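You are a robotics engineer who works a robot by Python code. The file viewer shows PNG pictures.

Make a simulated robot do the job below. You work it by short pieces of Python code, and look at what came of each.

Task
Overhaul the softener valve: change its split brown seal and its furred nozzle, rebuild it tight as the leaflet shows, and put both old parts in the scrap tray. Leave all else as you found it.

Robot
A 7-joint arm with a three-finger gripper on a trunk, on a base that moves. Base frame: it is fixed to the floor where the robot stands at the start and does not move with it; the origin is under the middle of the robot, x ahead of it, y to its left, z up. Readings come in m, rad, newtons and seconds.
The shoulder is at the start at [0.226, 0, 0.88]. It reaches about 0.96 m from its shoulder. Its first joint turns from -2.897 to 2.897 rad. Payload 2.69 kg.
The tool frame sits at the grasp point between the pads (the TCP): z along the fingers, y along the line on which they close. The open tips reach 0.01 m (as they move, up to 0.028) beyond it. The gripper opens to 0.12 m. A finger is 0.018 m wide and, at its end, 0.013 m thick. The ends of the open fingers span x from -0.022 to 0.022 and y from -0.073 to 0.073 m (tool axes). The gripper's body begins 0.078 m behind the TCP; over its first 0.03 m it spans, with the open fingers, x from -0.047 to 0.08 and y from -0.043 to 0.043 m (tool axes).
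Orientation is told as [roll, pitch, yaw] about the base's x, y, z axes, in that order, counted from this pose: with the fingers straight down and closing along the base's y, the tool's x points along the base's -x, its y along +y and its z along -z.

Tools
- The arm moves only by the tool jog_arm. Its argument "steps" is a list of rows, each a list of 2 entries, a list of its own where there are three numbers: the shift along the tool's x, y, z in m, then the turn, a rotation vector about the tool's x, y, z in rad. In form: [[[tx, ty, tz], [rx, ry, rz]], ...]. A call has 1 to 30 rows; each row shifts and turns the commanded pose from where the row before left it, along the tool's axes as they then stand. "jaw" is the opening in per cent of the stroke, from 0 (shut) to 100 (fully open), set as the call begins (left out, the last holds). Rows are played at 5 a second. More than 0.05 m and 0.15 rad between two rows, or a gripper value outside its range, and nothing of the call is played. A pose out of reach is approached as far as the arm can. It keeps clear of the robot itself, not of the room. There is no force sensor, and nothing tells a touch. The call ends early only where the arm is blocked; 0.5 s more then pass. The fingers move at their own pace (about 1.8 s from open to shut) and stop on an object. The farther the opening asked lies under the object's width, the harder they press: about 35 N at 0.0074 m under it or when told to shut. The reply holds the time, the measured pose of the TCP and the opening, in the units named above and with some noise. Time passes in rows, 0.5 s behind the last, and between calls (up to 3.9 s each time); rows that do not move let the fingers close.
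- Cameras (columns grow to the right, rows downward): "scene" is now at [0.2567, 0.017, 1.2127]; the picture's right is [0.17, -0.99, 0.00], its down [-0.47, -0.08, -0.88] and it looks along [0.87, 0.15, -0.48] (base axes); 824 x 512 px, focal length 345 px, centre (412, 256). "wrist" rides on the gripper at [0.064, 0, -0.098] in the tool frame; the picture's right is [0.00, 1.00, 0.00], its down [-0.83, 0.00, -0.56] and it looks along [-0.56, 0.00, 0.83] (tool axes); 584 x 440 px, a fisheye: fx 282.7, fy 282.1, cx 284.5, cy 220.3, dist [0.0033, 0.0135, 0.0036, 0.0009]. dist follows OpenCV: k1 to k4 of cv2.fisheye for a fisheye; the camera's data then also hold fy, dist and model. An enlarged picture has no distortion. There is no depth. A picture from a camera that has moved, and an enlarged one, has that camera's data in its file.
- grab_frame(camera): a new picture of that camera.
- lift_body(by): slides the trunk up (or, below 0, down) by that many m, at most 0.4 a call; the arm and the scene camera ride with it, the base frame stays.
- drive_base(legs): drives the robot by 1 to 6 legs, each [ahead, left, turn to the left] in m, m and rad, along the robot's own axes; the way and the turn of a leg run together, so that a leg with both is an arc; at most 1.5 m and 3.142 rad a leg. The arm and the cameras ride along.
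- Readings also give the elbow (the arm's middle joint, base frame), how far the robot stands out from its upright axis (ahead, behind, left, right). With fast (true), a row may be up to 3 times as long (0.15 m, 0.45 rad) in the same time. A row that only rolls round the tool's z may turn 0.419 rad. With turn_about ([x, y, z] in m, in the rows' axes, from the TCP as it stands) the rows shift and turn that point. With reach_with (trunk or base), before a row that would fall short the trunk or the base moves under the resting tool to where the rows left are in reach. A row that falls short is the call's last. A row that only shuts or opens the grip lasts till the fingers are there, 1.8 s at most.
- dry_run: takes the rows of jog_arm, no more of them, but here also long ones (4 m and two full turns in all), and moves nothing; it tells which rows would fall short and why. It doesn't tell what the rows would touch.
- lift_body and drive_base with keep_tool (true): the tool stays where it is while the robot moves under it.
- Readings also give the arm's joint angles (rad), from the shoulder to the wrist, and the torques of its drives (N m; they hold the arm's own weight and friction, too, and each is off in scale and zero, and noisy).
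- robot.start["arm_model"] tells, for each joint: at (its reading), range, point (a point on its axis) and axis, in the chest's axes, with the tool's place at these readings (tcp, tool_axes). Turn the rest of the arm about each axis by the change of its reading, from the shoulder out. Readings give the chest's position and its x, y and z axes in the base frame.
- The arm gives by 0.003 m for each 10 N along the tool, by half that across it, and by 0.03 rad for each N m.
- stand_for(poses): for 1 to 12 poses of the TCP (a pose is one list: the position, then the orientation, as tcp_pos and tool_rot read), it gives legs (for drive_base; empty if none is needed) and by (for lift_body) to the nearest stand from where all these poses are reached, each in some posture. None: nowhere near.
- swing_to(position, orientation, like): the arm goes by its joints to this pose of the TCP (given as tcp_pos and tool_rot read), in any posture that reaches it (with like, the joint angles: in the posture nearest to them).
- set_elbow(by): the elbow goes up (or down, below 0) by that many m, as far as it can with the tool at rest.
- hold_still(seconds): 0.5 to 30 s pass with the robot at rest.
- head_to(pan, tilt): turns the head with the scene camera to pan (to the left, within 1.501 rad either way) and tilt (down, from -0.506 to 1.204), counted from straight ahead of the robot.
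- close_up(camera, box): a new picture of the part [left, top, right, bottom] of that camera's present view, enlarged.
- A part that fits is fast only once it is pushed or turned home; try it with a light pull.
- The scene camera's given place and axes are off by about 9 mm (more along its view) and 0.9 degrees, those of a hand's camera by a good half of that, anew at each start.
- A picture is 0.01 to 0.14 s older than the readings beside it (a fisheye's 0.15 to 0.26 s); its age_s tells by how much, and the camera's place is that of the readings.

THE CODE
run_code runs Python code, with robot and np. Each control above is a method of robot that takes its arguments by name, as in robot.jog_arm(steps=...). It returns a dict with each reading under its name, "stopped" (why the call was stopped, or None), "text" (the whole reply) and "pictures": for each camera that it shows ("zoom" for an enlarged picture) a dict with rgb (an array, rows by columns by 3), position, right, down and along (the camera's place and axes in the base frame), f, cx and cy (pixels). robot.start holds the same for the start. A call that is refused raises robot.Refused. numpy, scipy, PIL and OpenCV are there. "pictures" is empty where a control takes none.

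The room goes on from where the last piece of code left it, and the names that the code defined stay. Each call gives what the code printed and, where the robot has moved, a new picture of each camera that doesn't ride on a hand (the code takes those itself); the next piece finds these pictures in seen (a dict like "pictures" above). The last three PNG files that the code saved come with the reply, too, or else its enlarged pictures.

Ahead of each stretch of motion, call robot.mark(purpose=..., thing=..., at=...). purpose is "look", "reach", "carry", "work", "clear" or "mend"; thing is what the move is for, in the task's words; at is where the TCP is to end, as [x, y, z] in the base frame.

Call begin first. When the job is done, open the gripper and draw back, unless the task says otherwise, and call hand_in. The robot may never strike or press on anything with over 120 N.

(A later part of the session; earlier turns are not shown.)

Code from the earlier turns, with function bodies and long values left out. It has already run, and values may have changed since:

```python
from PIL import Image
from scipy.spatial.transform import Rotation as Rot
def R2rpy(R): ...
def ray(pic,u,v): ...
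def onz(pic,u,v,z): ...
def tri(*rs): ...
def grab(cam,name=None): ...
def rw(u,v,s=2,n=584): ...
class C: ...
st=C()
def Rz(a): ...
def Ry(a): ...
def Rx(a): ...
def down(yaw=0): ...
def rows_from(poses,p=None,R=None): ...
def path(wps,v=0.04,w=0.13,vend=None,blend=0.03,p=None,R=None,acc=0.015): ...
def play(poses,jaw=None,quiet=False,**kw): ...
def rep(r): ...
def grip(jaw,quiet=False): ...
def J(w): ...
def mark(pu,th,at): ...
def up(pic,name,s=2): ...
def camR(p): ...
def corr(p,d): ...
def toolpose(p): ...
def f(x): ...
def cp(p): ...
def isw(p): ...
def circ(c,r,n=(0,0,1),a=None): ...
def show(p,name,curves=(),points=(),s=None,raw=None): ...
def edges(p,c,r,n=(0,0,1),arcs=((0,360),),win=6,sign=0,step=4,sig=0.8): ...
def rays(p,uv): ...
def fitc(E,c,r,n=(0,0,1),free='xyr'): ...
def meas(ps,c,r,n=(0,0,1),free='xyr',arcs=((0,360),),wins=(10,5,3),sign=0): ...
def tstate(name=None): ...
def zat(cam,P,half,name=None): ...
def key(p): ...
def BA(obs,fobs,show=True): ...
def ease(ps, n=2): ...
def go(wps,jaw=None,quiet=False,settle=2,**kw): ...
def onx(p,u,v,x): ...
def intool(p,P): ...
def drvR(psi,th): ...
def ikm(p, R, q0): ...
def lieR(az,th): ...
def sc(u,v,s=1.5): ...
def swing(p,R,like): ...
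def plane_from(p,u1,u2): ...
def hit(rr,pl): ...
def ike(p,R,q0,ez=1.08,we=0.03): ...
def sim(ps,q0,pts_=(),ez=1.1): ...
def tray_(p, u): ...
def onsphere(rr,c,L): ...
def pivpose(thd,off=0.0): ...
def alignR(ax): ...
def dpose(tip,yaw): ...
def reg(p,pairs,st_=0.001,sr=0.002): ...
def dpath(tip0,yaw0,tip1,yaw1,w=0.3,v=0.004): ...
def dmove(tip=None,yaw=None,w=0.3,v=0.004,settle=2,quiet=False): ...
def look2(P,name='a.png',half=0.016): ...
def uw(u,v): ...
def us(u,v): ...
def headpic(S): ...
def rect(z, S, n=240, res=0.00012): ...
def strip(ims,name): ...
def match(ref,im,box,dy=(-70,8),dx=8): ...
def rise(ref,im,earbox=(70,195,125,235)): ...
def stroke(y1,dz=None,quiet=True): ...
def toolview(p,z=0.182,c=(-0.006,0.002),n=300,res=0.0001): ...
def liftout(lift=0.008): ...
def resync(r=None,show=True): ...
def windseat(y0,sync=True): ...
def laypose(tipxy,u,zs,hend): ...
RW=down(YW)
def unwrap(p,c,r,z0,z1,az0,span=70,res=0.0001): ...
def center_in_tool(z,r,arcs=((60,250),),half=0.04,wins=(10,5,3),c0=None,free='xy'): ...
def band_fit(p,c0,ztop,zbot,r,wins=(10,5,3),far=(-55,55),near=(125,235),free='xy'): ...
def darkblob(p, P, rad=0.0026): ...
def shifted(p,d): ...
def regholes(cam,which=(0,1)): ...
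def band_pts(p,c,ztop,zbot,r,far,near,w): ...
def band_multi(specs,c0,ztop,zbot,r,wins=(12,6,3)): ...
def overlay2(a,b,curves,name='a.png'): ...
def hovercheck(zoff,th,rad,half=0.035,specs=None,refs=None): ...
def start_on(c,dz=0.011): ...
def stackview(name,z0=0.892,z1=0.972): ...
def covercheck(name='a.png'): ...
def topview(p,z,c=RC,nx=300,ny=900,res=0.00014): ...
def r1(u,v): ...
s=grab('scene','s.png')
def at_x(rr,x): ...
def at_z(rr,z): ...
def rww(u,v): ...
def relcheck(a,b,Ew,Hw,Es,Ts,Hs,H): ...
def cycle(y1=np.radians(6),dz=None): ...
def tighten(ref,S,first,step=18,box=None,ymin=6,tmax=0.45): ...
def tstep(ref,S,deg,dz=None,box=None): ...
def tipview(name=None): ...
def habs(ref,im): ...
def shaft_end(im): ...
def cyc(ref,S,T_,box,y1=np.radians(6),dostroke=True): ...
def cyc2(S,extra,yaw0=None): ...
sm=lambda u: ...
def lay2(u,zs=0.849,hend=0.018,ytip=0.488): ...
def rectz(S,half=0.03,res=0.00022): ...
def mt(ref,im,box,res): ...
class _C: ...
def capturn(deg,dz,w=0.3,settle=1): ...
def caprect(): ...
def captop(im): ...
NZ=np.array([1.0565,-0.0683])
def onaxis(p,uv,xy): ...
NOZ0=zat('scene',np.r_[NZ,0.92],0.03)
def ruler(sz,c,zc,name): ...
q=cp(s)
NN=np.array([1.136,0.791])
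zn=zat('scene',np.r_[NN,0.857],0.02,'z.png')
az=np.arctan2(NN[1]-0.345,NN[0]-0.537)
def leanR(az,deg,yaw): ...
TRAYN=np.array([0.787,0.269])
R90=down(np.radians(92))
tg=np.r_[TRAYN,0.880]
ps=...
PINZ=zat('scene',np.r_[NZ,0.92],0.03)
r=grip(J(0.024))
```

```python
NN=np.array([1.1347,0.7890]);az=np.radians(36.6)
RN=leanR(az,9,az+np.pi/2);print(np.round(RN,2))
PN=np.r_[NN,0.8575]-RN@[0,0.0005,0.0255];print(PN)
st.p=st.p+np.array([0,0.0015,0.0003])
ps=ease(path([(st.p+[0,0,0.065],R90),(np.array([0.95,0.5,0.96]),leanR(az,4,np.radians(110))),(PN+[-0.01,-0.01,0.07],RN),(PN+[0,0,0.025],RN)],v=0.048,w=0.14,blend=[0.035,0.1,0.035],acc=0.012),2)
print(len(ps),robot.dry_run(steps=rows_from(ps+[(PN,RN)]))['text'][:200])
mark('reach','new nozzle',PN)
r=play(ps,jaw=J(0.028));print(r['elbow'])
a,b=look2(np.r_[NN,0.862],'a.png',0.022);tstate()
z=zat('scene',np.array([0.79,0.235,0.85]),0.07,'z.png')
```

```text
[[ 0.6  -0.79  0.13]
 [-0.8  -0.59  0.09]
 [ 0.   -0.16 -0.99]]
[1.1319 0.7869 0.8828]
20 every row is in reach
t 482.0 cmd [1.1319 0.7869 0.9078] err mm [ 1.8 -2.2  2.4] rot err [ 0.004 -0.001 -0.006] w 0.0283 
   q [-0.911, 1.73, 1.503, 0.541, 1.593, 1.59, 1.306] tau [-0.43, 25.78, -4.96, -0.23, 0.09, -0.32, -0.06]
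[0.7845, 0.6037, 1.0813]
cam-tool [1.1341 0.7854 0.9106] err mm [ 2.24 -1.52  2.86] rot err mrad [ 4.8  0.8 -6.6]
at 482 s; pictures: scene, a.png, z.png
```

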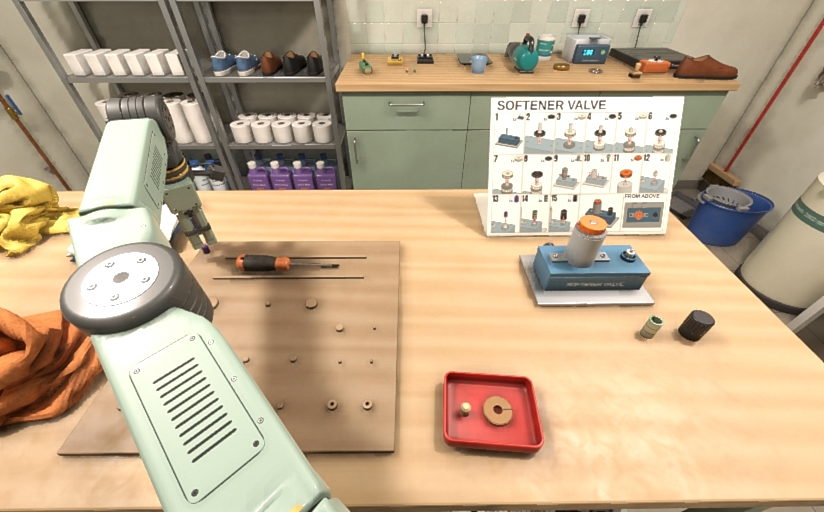

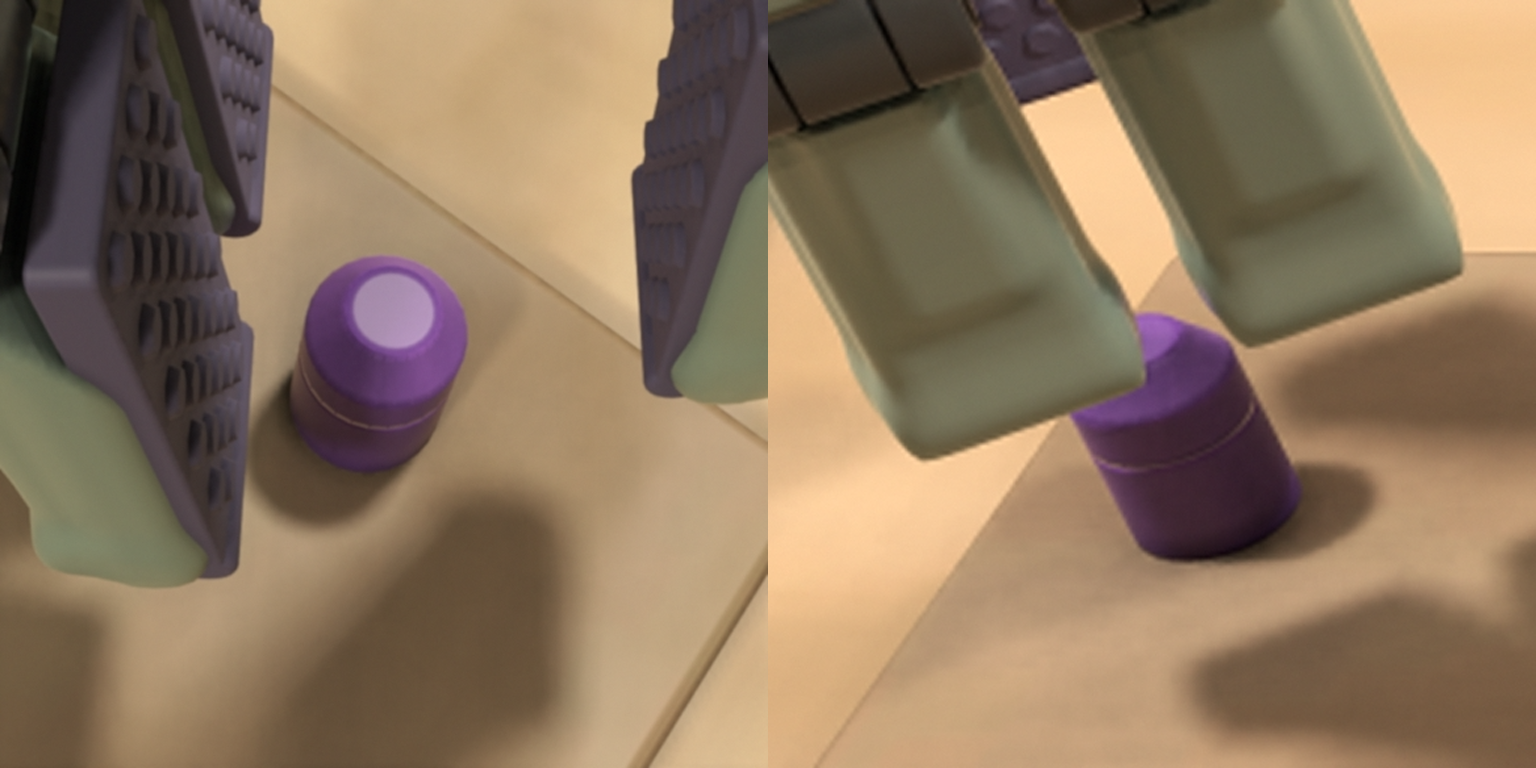

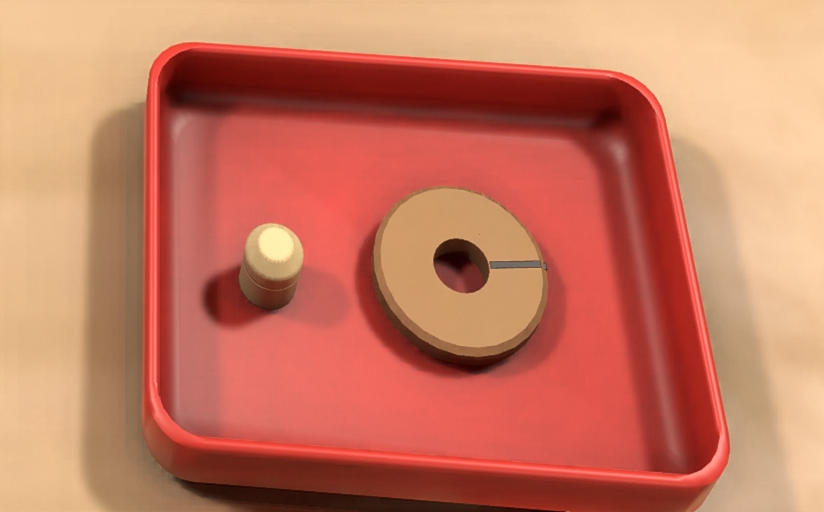

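```python
P1,e=tri(ray(cp(a),*uw(393,310)),ray(cp(zn),390,203));print(P1,e)
Ptop=onz(cp(a),*uw(393,310),0.8675);print(Ptop)
tp,tR=toolpose(a)
want=Ptop-[0,0,0.010]-tR@[0,0.0005,0.0255];d=want-tp;print('move',d)
st.p=PN-d;print(st.p)
r=go([PN+[0,0,0.016],PN+[0,0,0.0005]],v=0.010,blend=0.006,settle=2,jaw=J(0.024))
a,b=look2(np.r_[NN,0.858],'a.png',0.022);tstate()
```

```text
[1.1334 0.7893 0.8678] [0.0009 0.0009]
[1.133  0.7903 0.8675]
move [-0.0039  0.0028 -0.0279]
[1.1358 0.7842 0.9106]
t 483.0 cmd [1.1319 0.7869 0.8833] err mm [-1.5  0.5 -0.4] rot err [ 0.004 -0.001 -0.006] w 0.0244 
   q [-0.946, 1.689, 1.511, 0.602, 1.602, 1.552, 1.281] tau [0.41, 26.39, -5.79, -0.03, -0.05, -0.11, -0.03]
cam-tool [1.1328 0.7886 0.8821] err mm [ 0.92  1.65 -1.13] rot err mrad [ 4.4  2.2 -7. ]
at 483 s; pictures: scene, a.png
```

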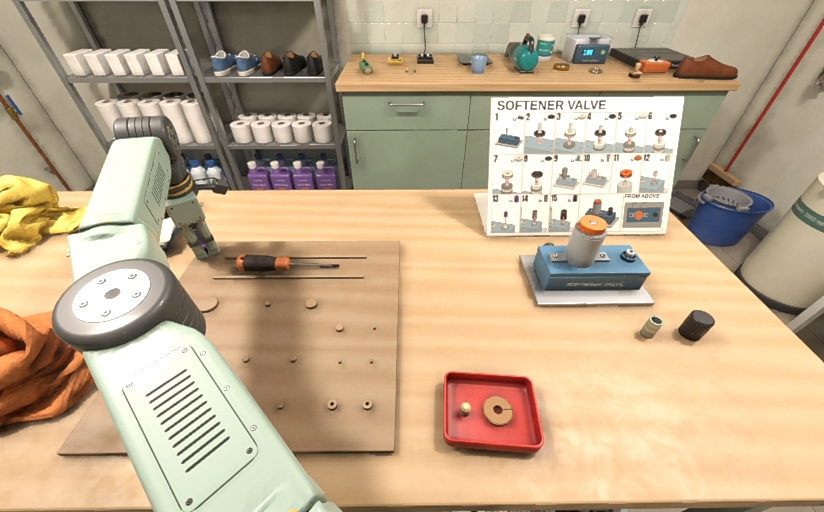

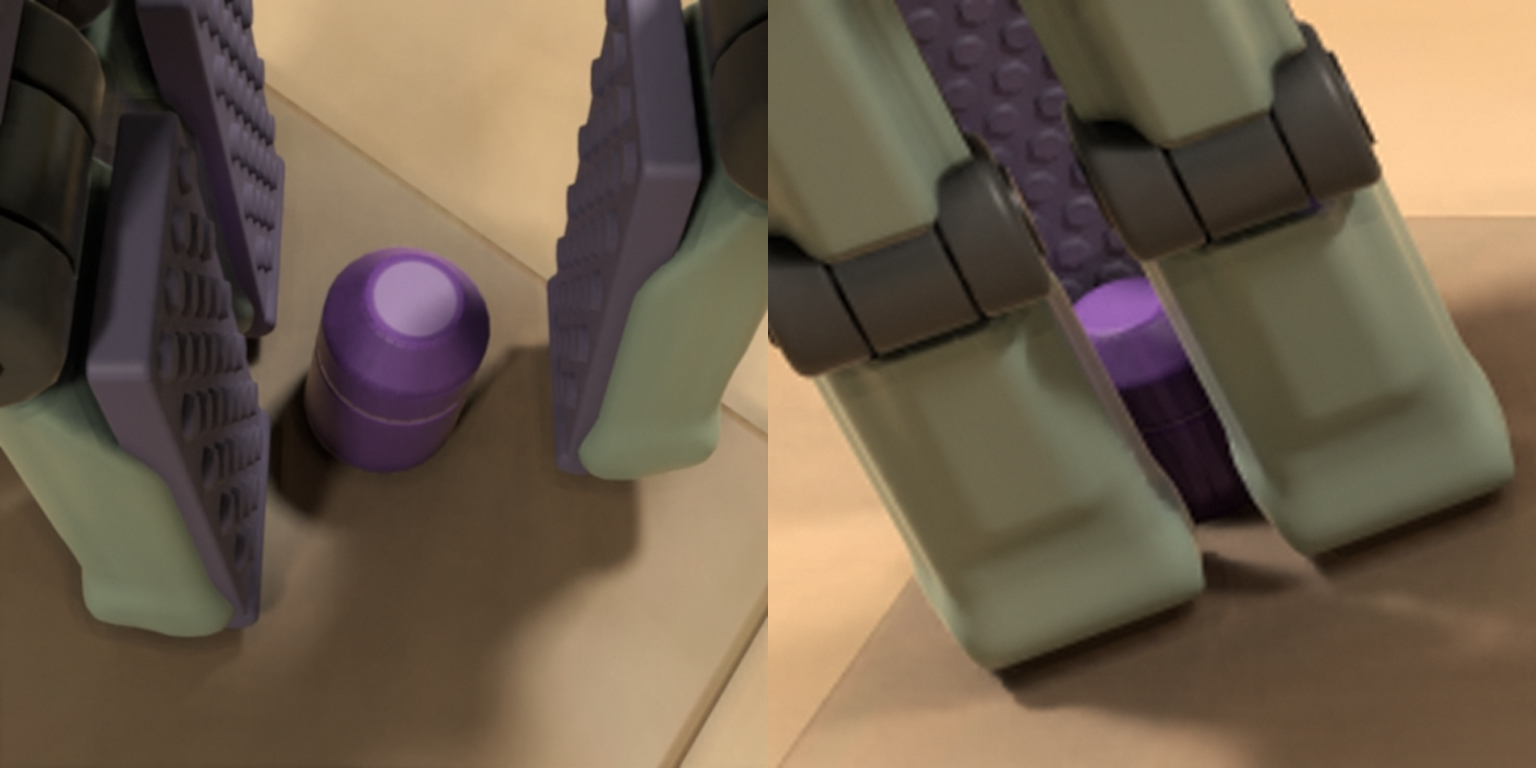

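```python
r=grip(J(0.0075))
a,b=look2(np.r_[NN,0.858],'a.png',0.022);tstate()
```

```text
t 484.3 cmd [1.1319 0.7869 0.8833] err mm [-0.9  1.8 -0.3] rot err [ 0.004 -0.001 -0.006] w 0.0119 
   q [-0.946, 1.691, 1.511, 0.599, 1.6, 1.552, 1.283] tau [0.01, 25.93, -5.54, -0.69, -0.08, -0.23, 0.0]
cam-tool [1.1327 0.7891 0.8824] err mm [ 0.85  2.16 -0.84] rot err mrad [ 4.4  2.  -7. ]
at 484 s; pictures: scene, a.png
```

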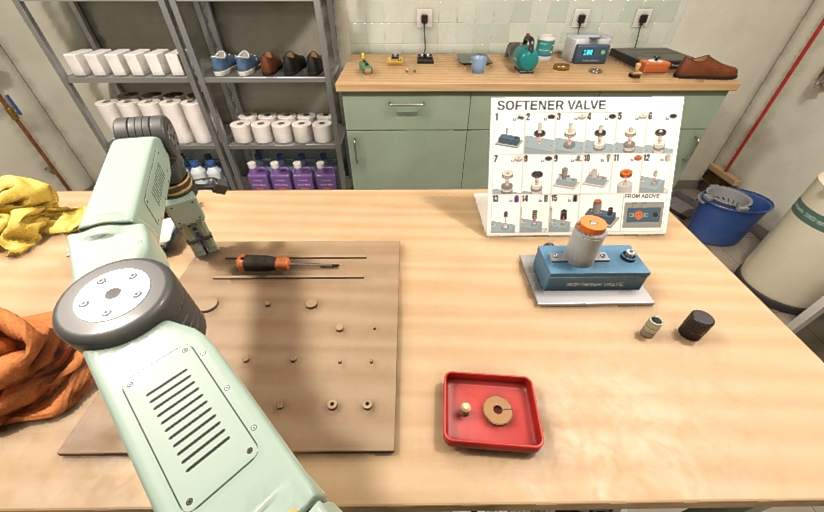

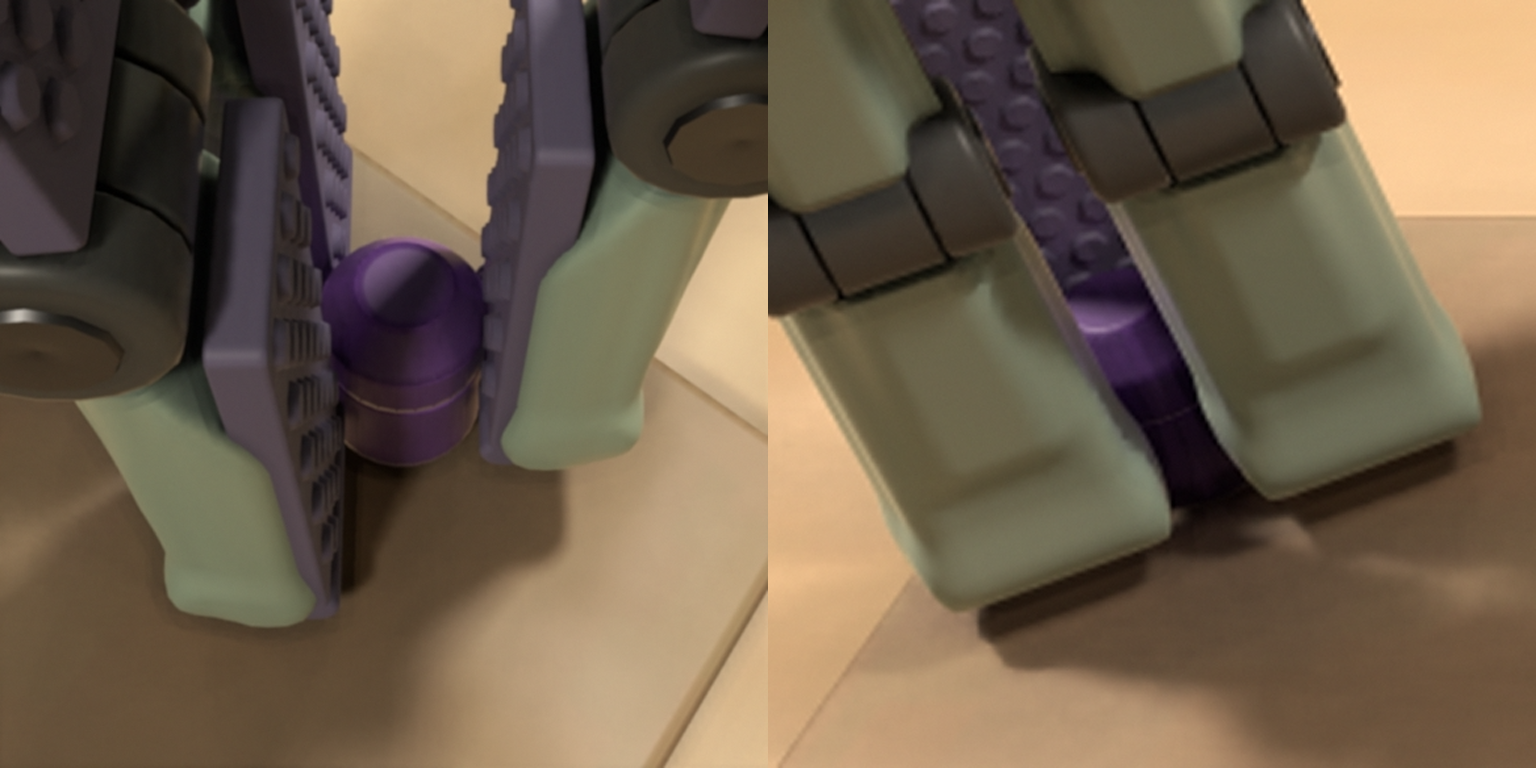

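```python
st.p=st.p+np.array([-0.0015,0.0015,-0.001])
tg=np.r_[NZ,0.9600]
ps=ease(path([(st.p+[0,0,0.03],RN),(np.array([1.08,0.68,0.96]),leanR(az,6,np.radians(130))),(np.array([0.965,0.12,0.99]),down(np.radians(146))),(np.array([0.975,-0.05,0.99]),RW),(np.r_[NZ,0.988],RW),(tg,RW)],v=0.049,w=0.14,blend=[0.014,0.06,0.08,0.04,0.02],acc=0.012),2)
print(len(ps),robot.dry_run(steps=rows_from(ps[:30]))['text'][:200])
mark('carry','new nozzle',np.r_[NZ,0.9475])
r=play(ps);print(r['elbow'])
a,b=look2(np.r_[NZ,0.925],'a.png',0.022);tstate()
z=zat('scene',np.r_[NN,0.857],0.03,'z.png')
```

```text
26 every row is in reach
t 489.9 cmd [ 1.0565 -0.0683  0.96  ] err mm [-4.4 -1.6 -2.4] rot err [ 0.005 -0.003 -0.002] w 0.0119 
   q [0.229, 1.883, 1.637, 0.869, 1.293, 1.724, -0.583] tau [0.68, 23.7, -7.09, -2.78, -0.11, 0.08, 0.06]
[0.863, 0.2326, 1.1299]
cam-tool [ 1.0554 -0.0696  0.9577] err mm [-1.13 -1.26 -2.32] rot err mrad [ 3.7 -4.4 -4. ]
at 490 s; pictures: scene, a.png, z.png
```

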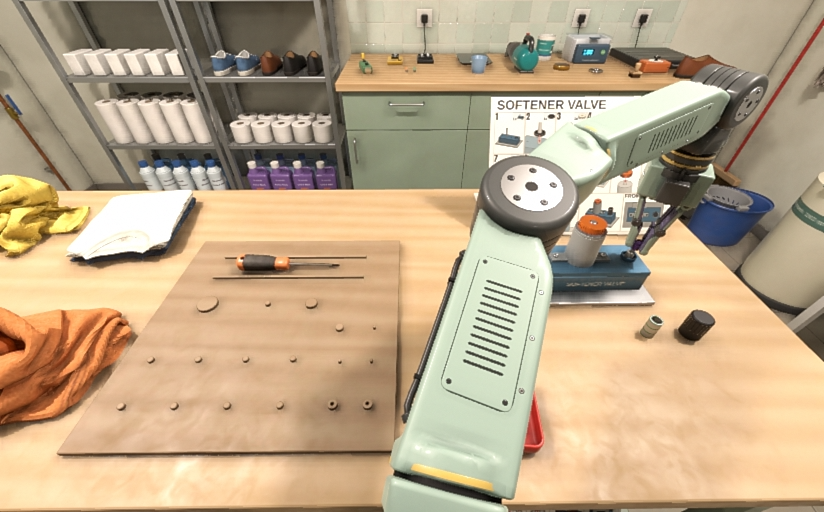

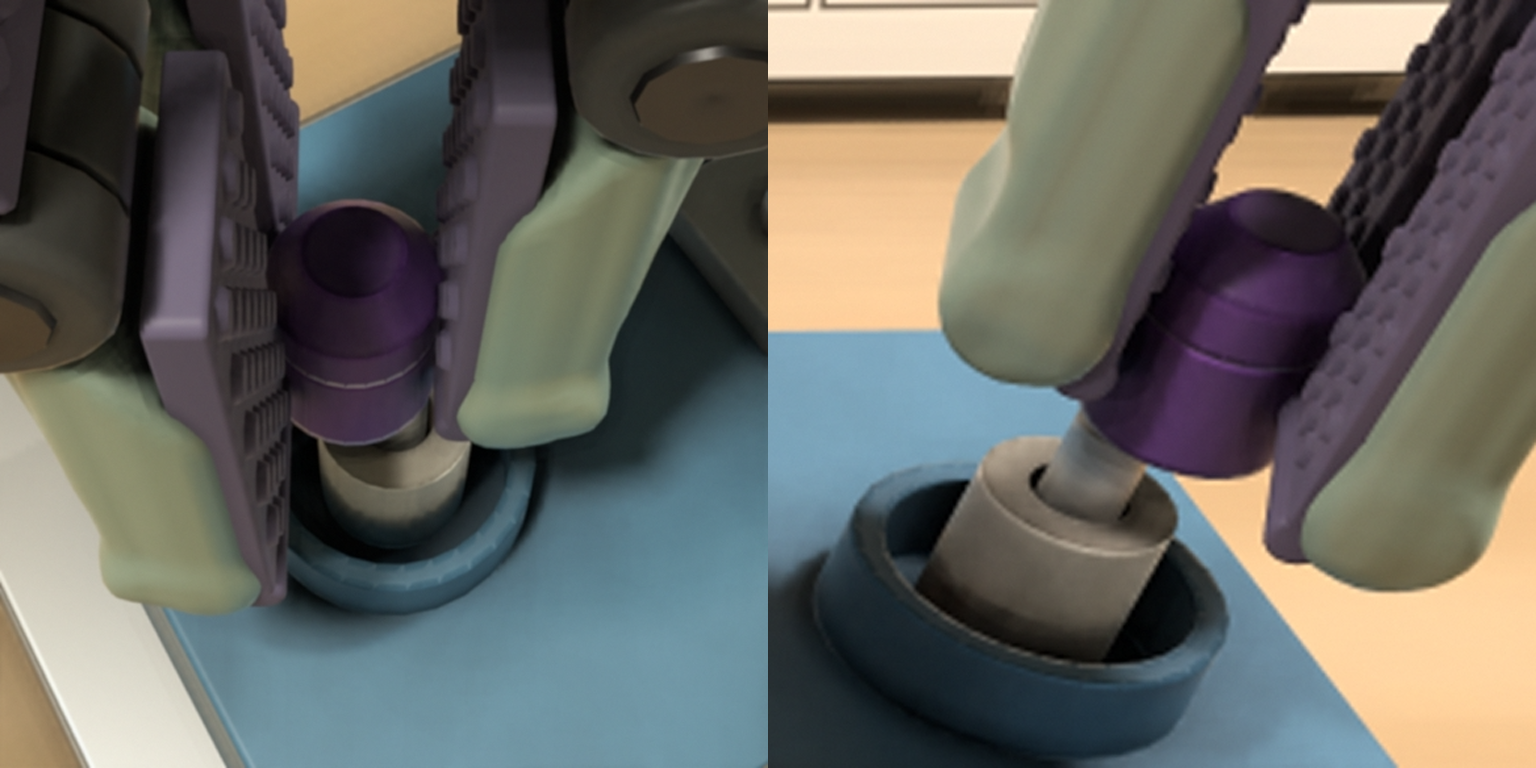

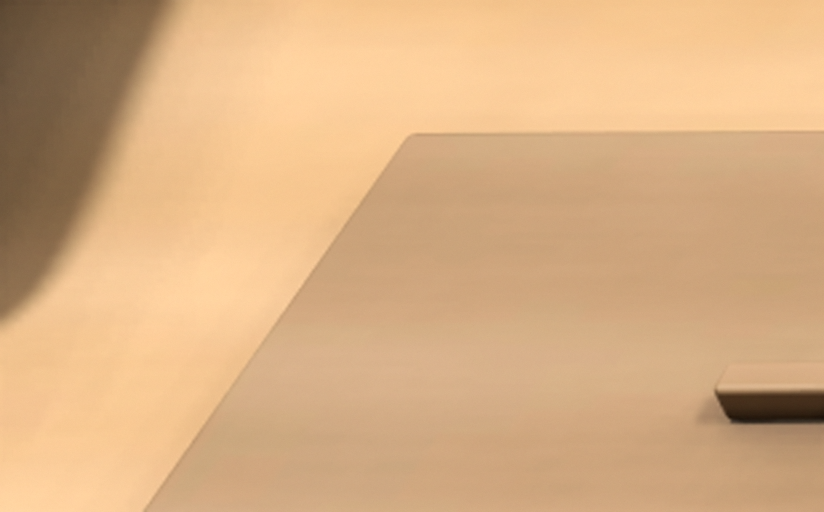

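```python
TH=np.r_[NZ,0.914]
def regshift(p,P,uv):
    # shift the picture's place across its view so that P falls on uv
    o,d=ray(cp(p),*uv);e=(P-o)-d*((P-o)@d);q=dict(p);q['position']=list(np.array(p['position'])+e);return q,e
a2,ea=regshift(a,TH,uw(394,421));b2,eb=regshift(b,TH,us(1078,494));print(ea,eb)
Nt,e=tri(ray(cp(a2),*uw(354,248)),ray(cp(b2),*us(1283,221)));print('top-axis mm',(Nt-TH)*1e3,e,intool(a2,Nt))
overlay2(a2,b2,[circ(TH,0.007),circ(Nt,0.004),circ(Nt-[0,0,0.020],0.007),circ(Nt-[0,0,0.0093],0.007),circ(np.r_[NZ,0.9058],0.0135)])
```

```text
[-0.0008 -0.0008  0.0001] [-0.0002 -0.0002 -0.    ]
top-axis mm [-2.9262 -1.9494 29.6738] [0.0003 0.0003] [-0.0009  0.0005  0.0141]
at 490 s; pictures: a.png
```

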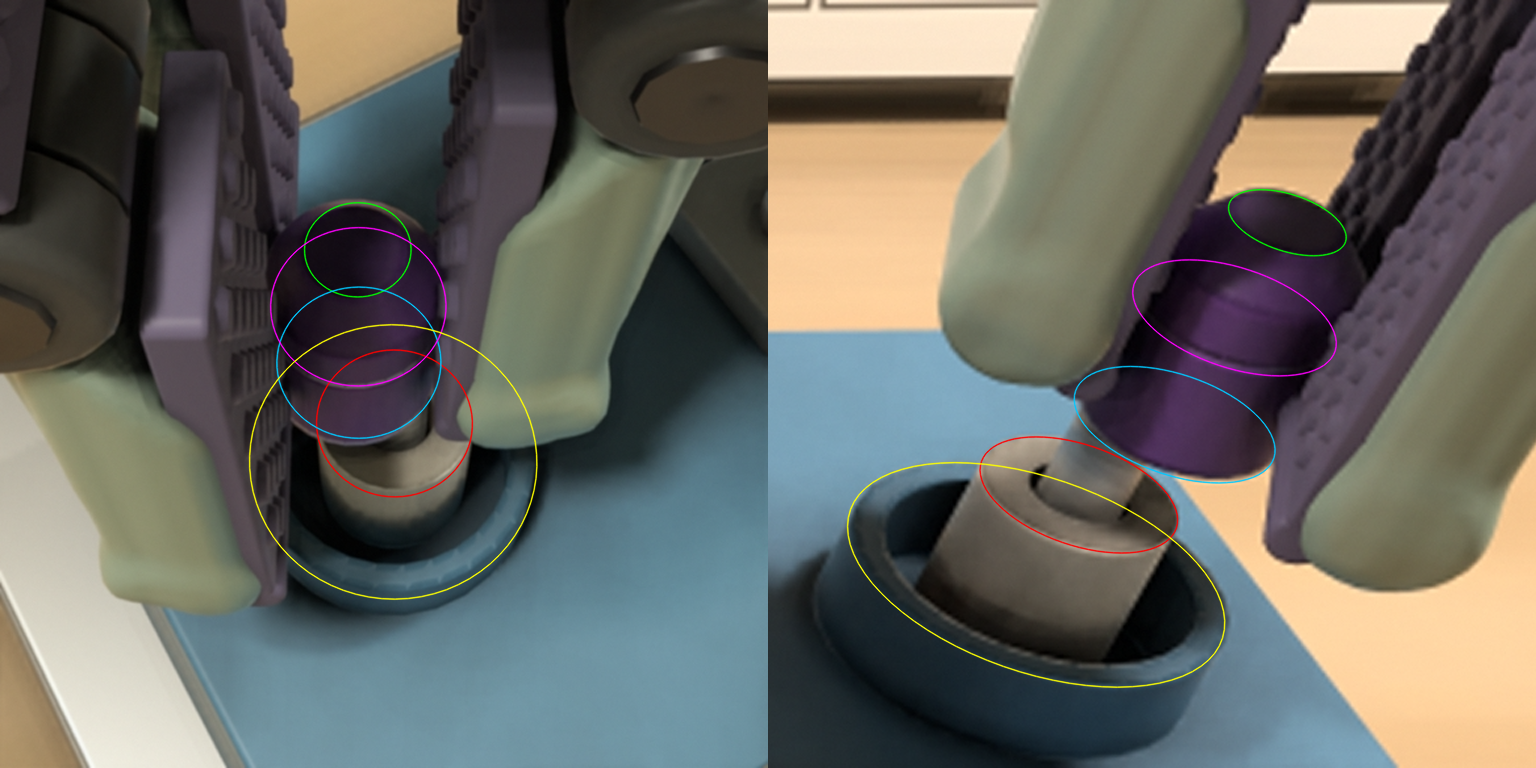

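```python
p0=st.p+np.array([0.0020,0.0023,0])
r=go([p0,p0-[0,0,0.006]],v=0.002,blend=0.0006,settle=2)
a,b=look2(np.r_[NZ,0.922],'a.png',0.022);tstate()
```

```text
t 491.3 cmd [ 1.0585 -0.066   0.954 ] err mm [-4.  -0.8 -3.1] rot err [ 0.005 -0.003 -0.002] w 0.0119 
   q [0.216, 1.874, 1.641, 0.887, 1.297, 1.712, -0.586] tau [0.64, 24.21, -7.81, -1.83, -0.34, 0.22, -0.06]
cam-tool [ 1.0553 -0.0668  0.9502] err mm [-3.17 -0.8  -3.83] rot err mrad [ 3.9 -2.9 -1.2]
at 491 s; pictures: scene, a.png
```

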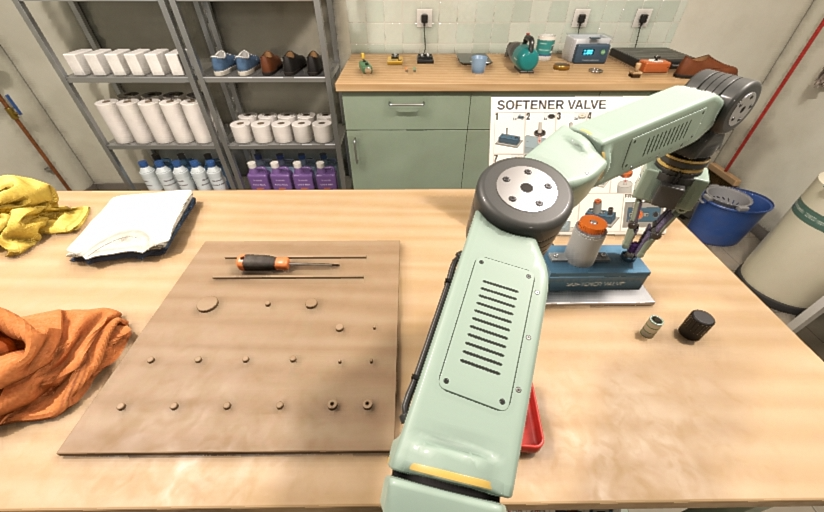

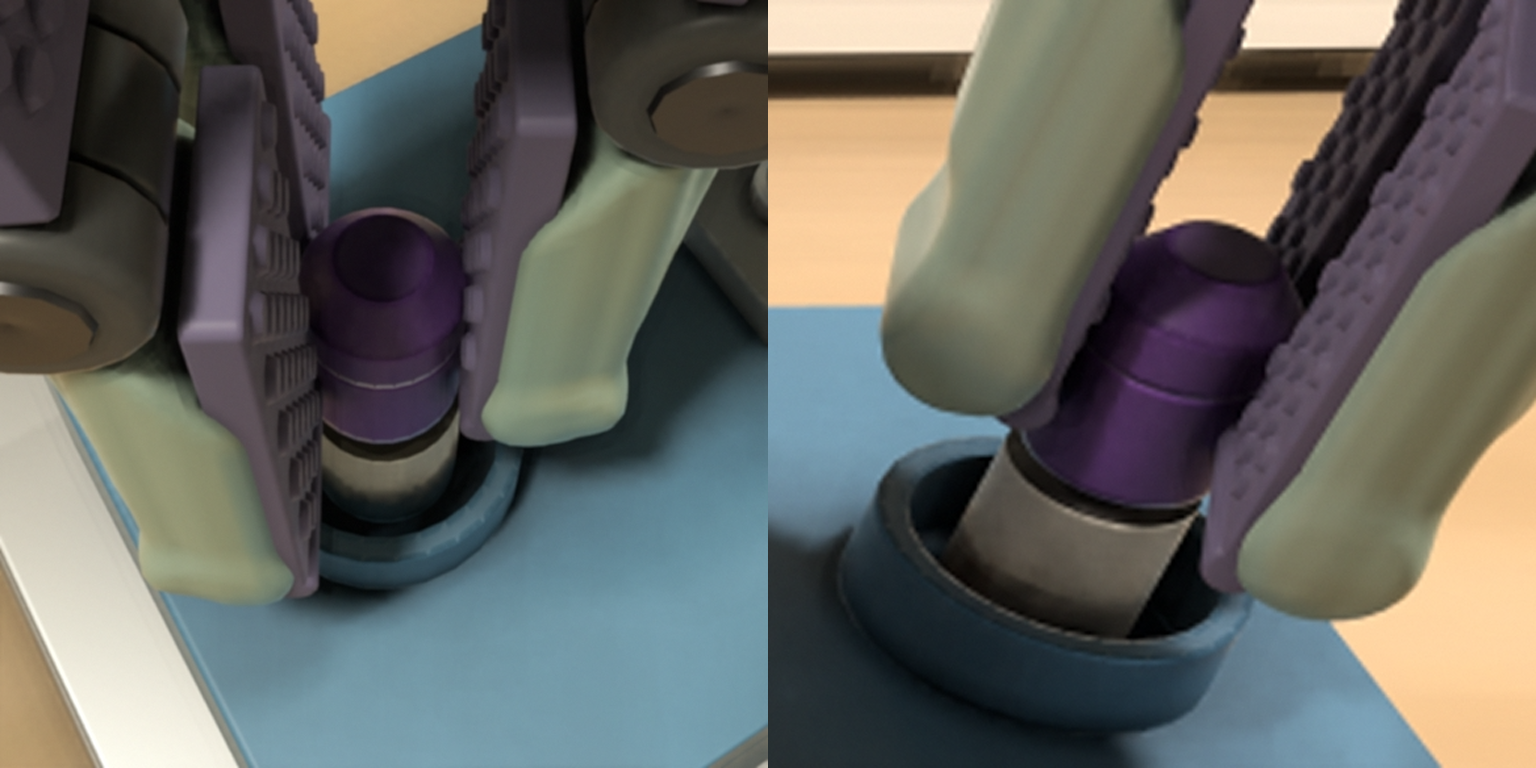

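```python
mark('work','new nozzle',np.array(r['tcp_pos'])-[0,0,0.003])
r=go([st.p+[0.0003,-0.0002,-0.0072]],v=0.002,settle=1)
a,b=look2(np.r_[NZ,0.922],'a.png',0.022);tstate()
n1=zat('scene',np.r_[NZ,0.92],0.03)
Image.fromarray(np.hstack([ruler(NOZ0,NZ,0.92,None),ruler(n1,NZ,0.92,None)])).save('b.png')
```

```text
t 492.4 cmd [ 1.0588 -0.0662  0.9468] err mm [-2.5 -1.   1.7] rot err [ 0.001 -0.009 -0.004] w 0.0119 
   q [0.208, 1.873, 1.639, 0.904, 1.299, 1.7, -0.593] tau [0.05, 18.34, -5.31, -1.2, -0.89, 1.24, 0.0]
cam-tool [ 1.0555 -0.0675  0.9471] err mm [-3.32 -1.26  0.31] rot err mrad [-1.3 -8.2 -2.2]
at 492 s; pictures: scene, a.png, b.png
```

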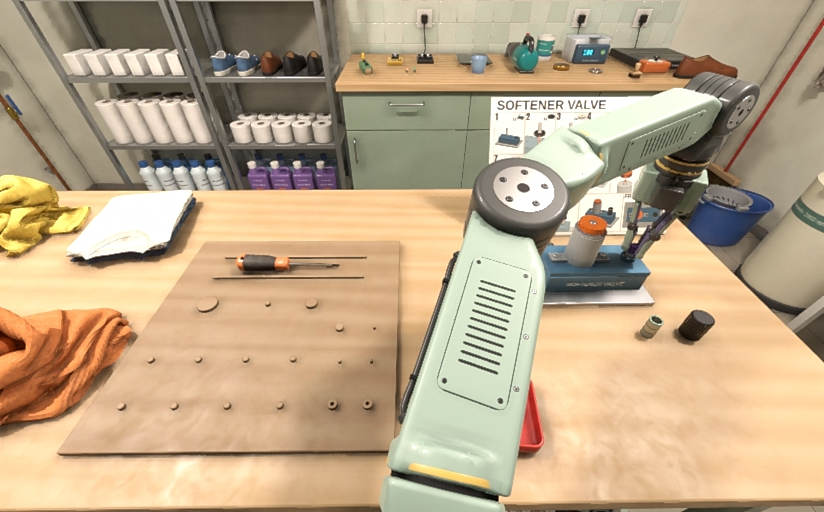

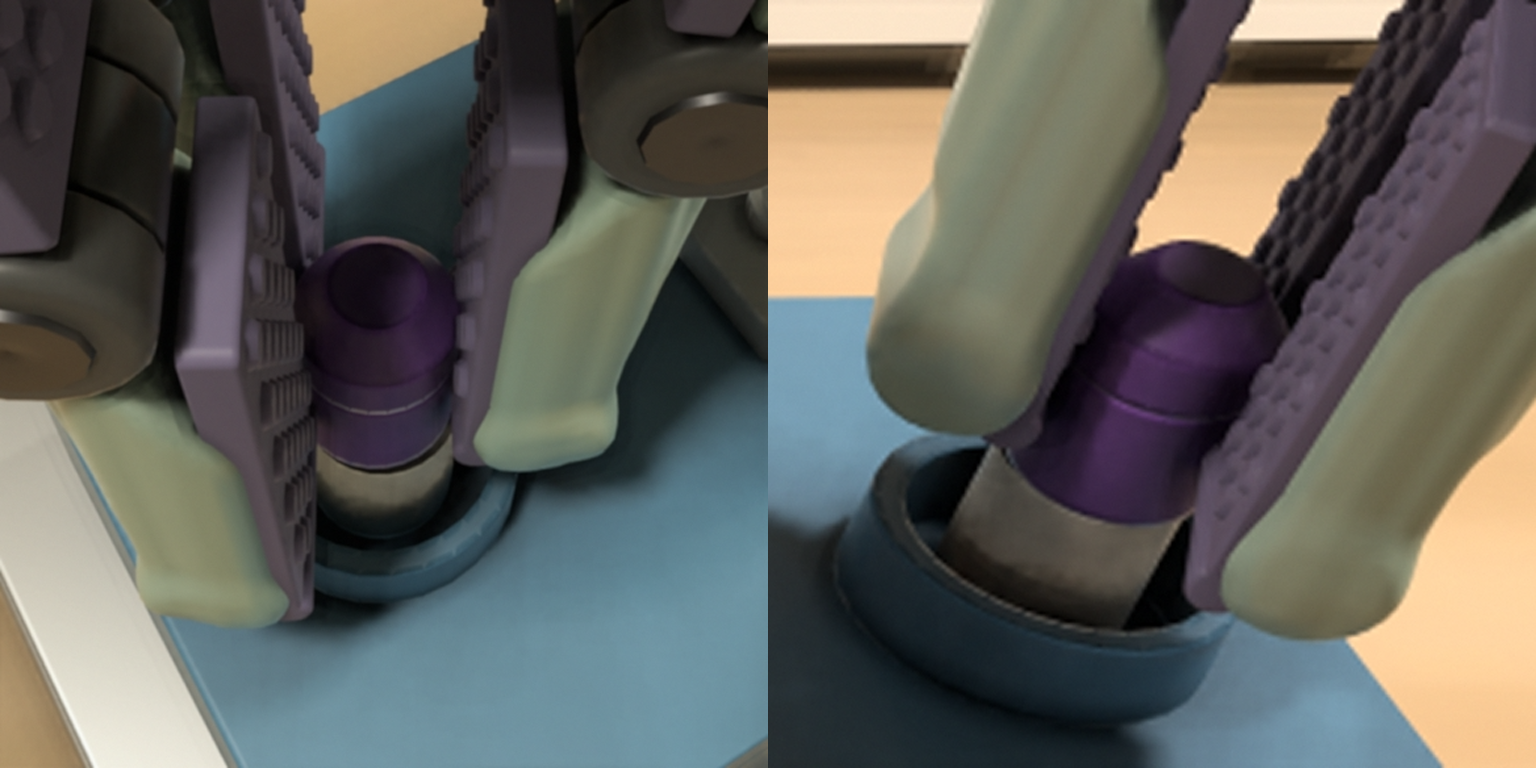

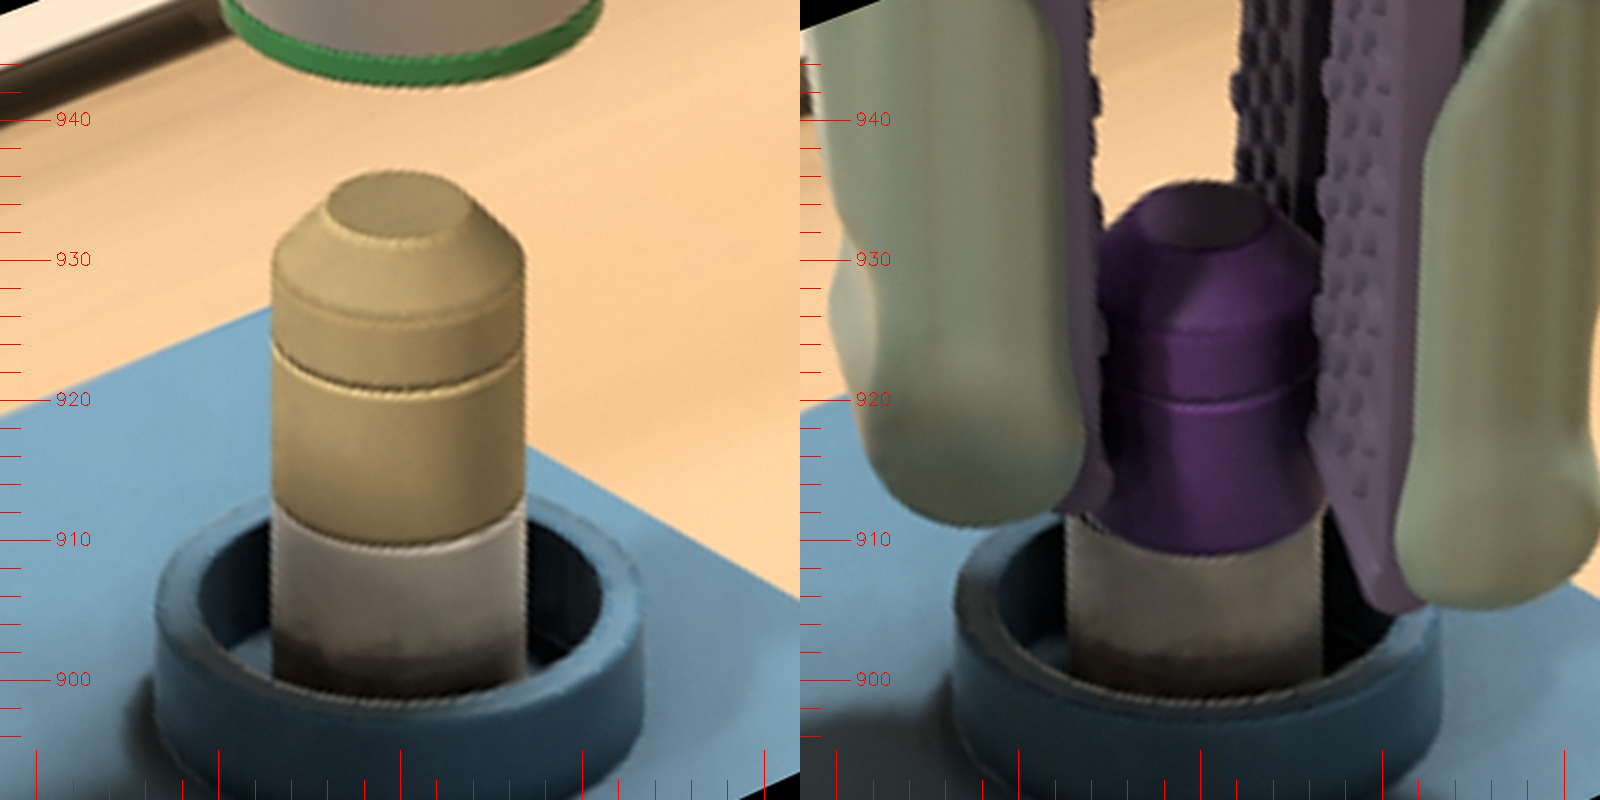

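```python
r=go([st.p+[0.0002,0.0003,0.0058]],v=0.002,settle=1)
tstate()
n2=zat('scene',np.r_[NZ,0.92],0.03)
Image.fromarray(np.hstack([ruler(n1,NZ,0.92,None),ruler(n2,NZ,0.92,None)])).save('b.png')
```

```text
t 493.4 cmd [ 1.059  -0.0659  0.9526] err mm [-2.6 -1.4 -3.7] rot err [ 0.003 -0.004 -0.002] w 0.0119 
   q [0.213, 1.873, 1.641, 0.895, 1.297, 1.707, -0.59] tau [0.17, 24.08, -8.1, -1.97, -0.67, 1.17, -0.04]
cam-tool [ 1.0569 -0.0673  0.9486] err mm [-2.1  -1.38 -3.95] rot err mrad [ 3.2 -6.5 -4.6]
at 493 s; pictures: scene, b.png
```

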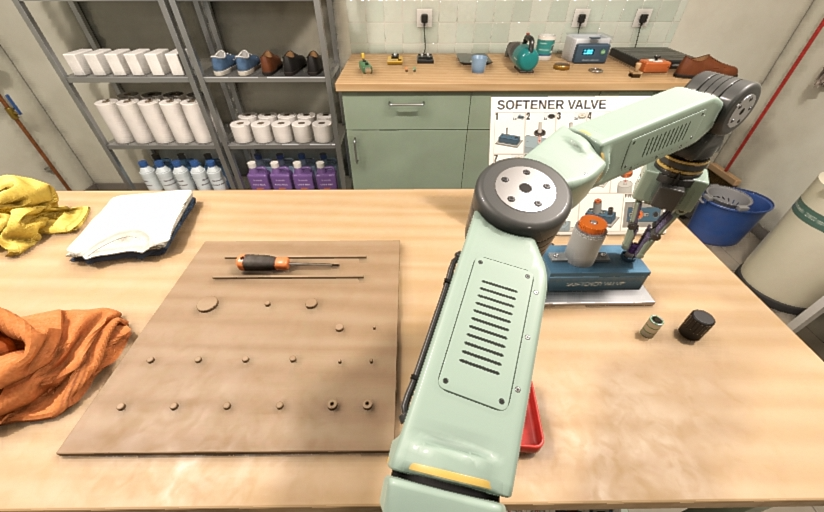

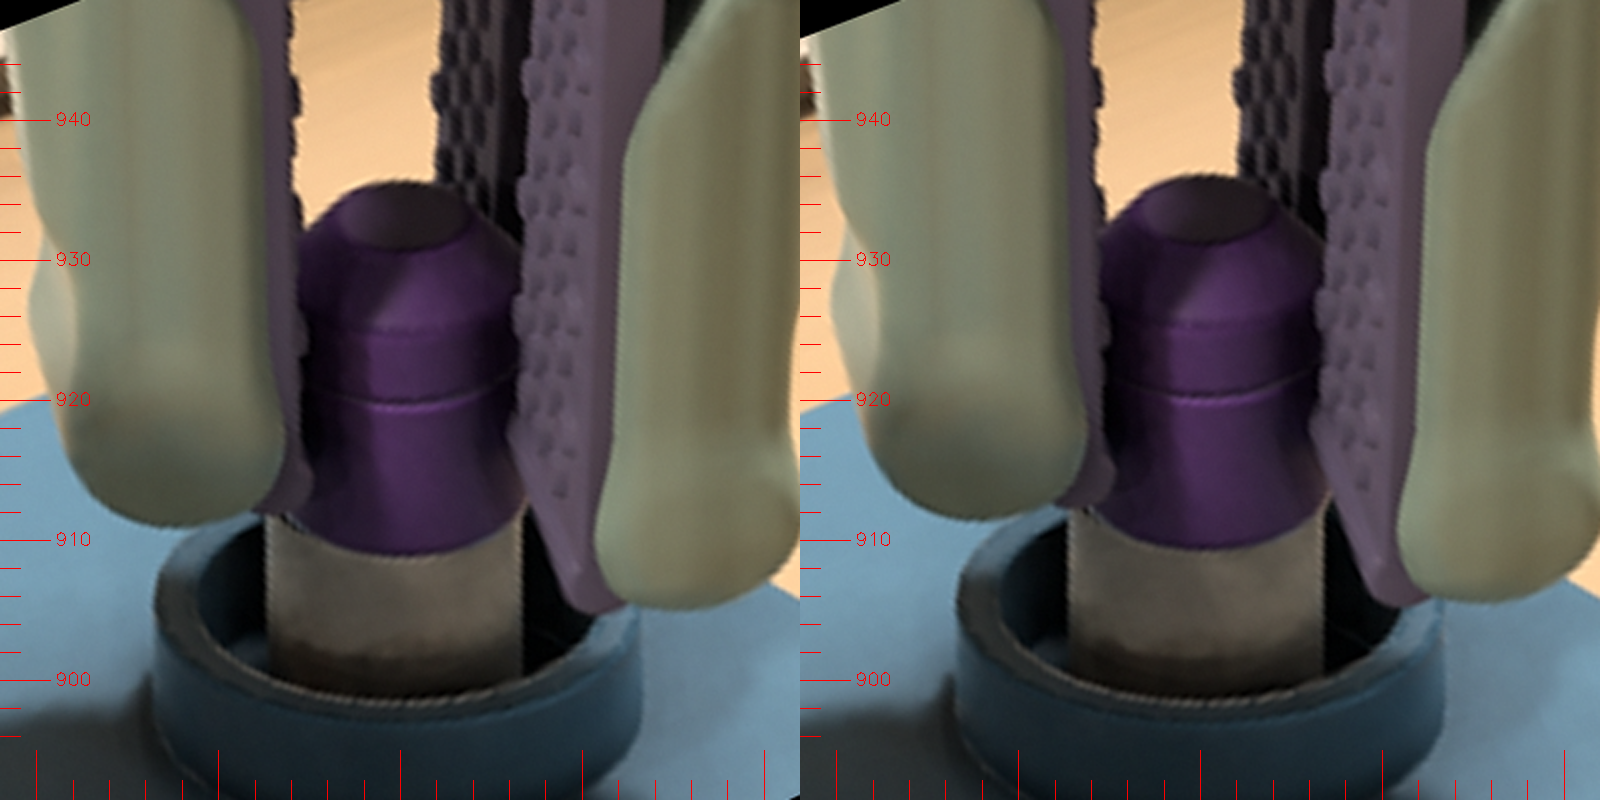

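```python
mark('clear','new nozzle',st.p+[0,0,0.04])
r=play([(st.p-[0,0,0.001],st.R)],jaw=J(0.032))
n3=zat('scene',np.r_[NZ,0.92],0.03)
Image.fromarray(np.hstack([ruler(NOZ0,NZ,0.92,None),ruler(n3,NZ,0.92,None)])).save('b.png')
a,b=look2(np.r_[NZ,0.922],'a.png',0.022)
```

```text
t 494.2 cmd [ 1.059  -0.0659  0.9516] err mm [-3.3 -1.2 -3. ] rot err [ 0.002 -0.002 -0.002] w 0.0324 
   q [0.215, 1.873, 1.639, 0.888, 1.295, 1.71, -0.585] tau [0.49, 23.62, -7.21, -2.82, -0.12, 0.13, -0.02]
at 494 s; pictures: scene, b.png, a.png
```

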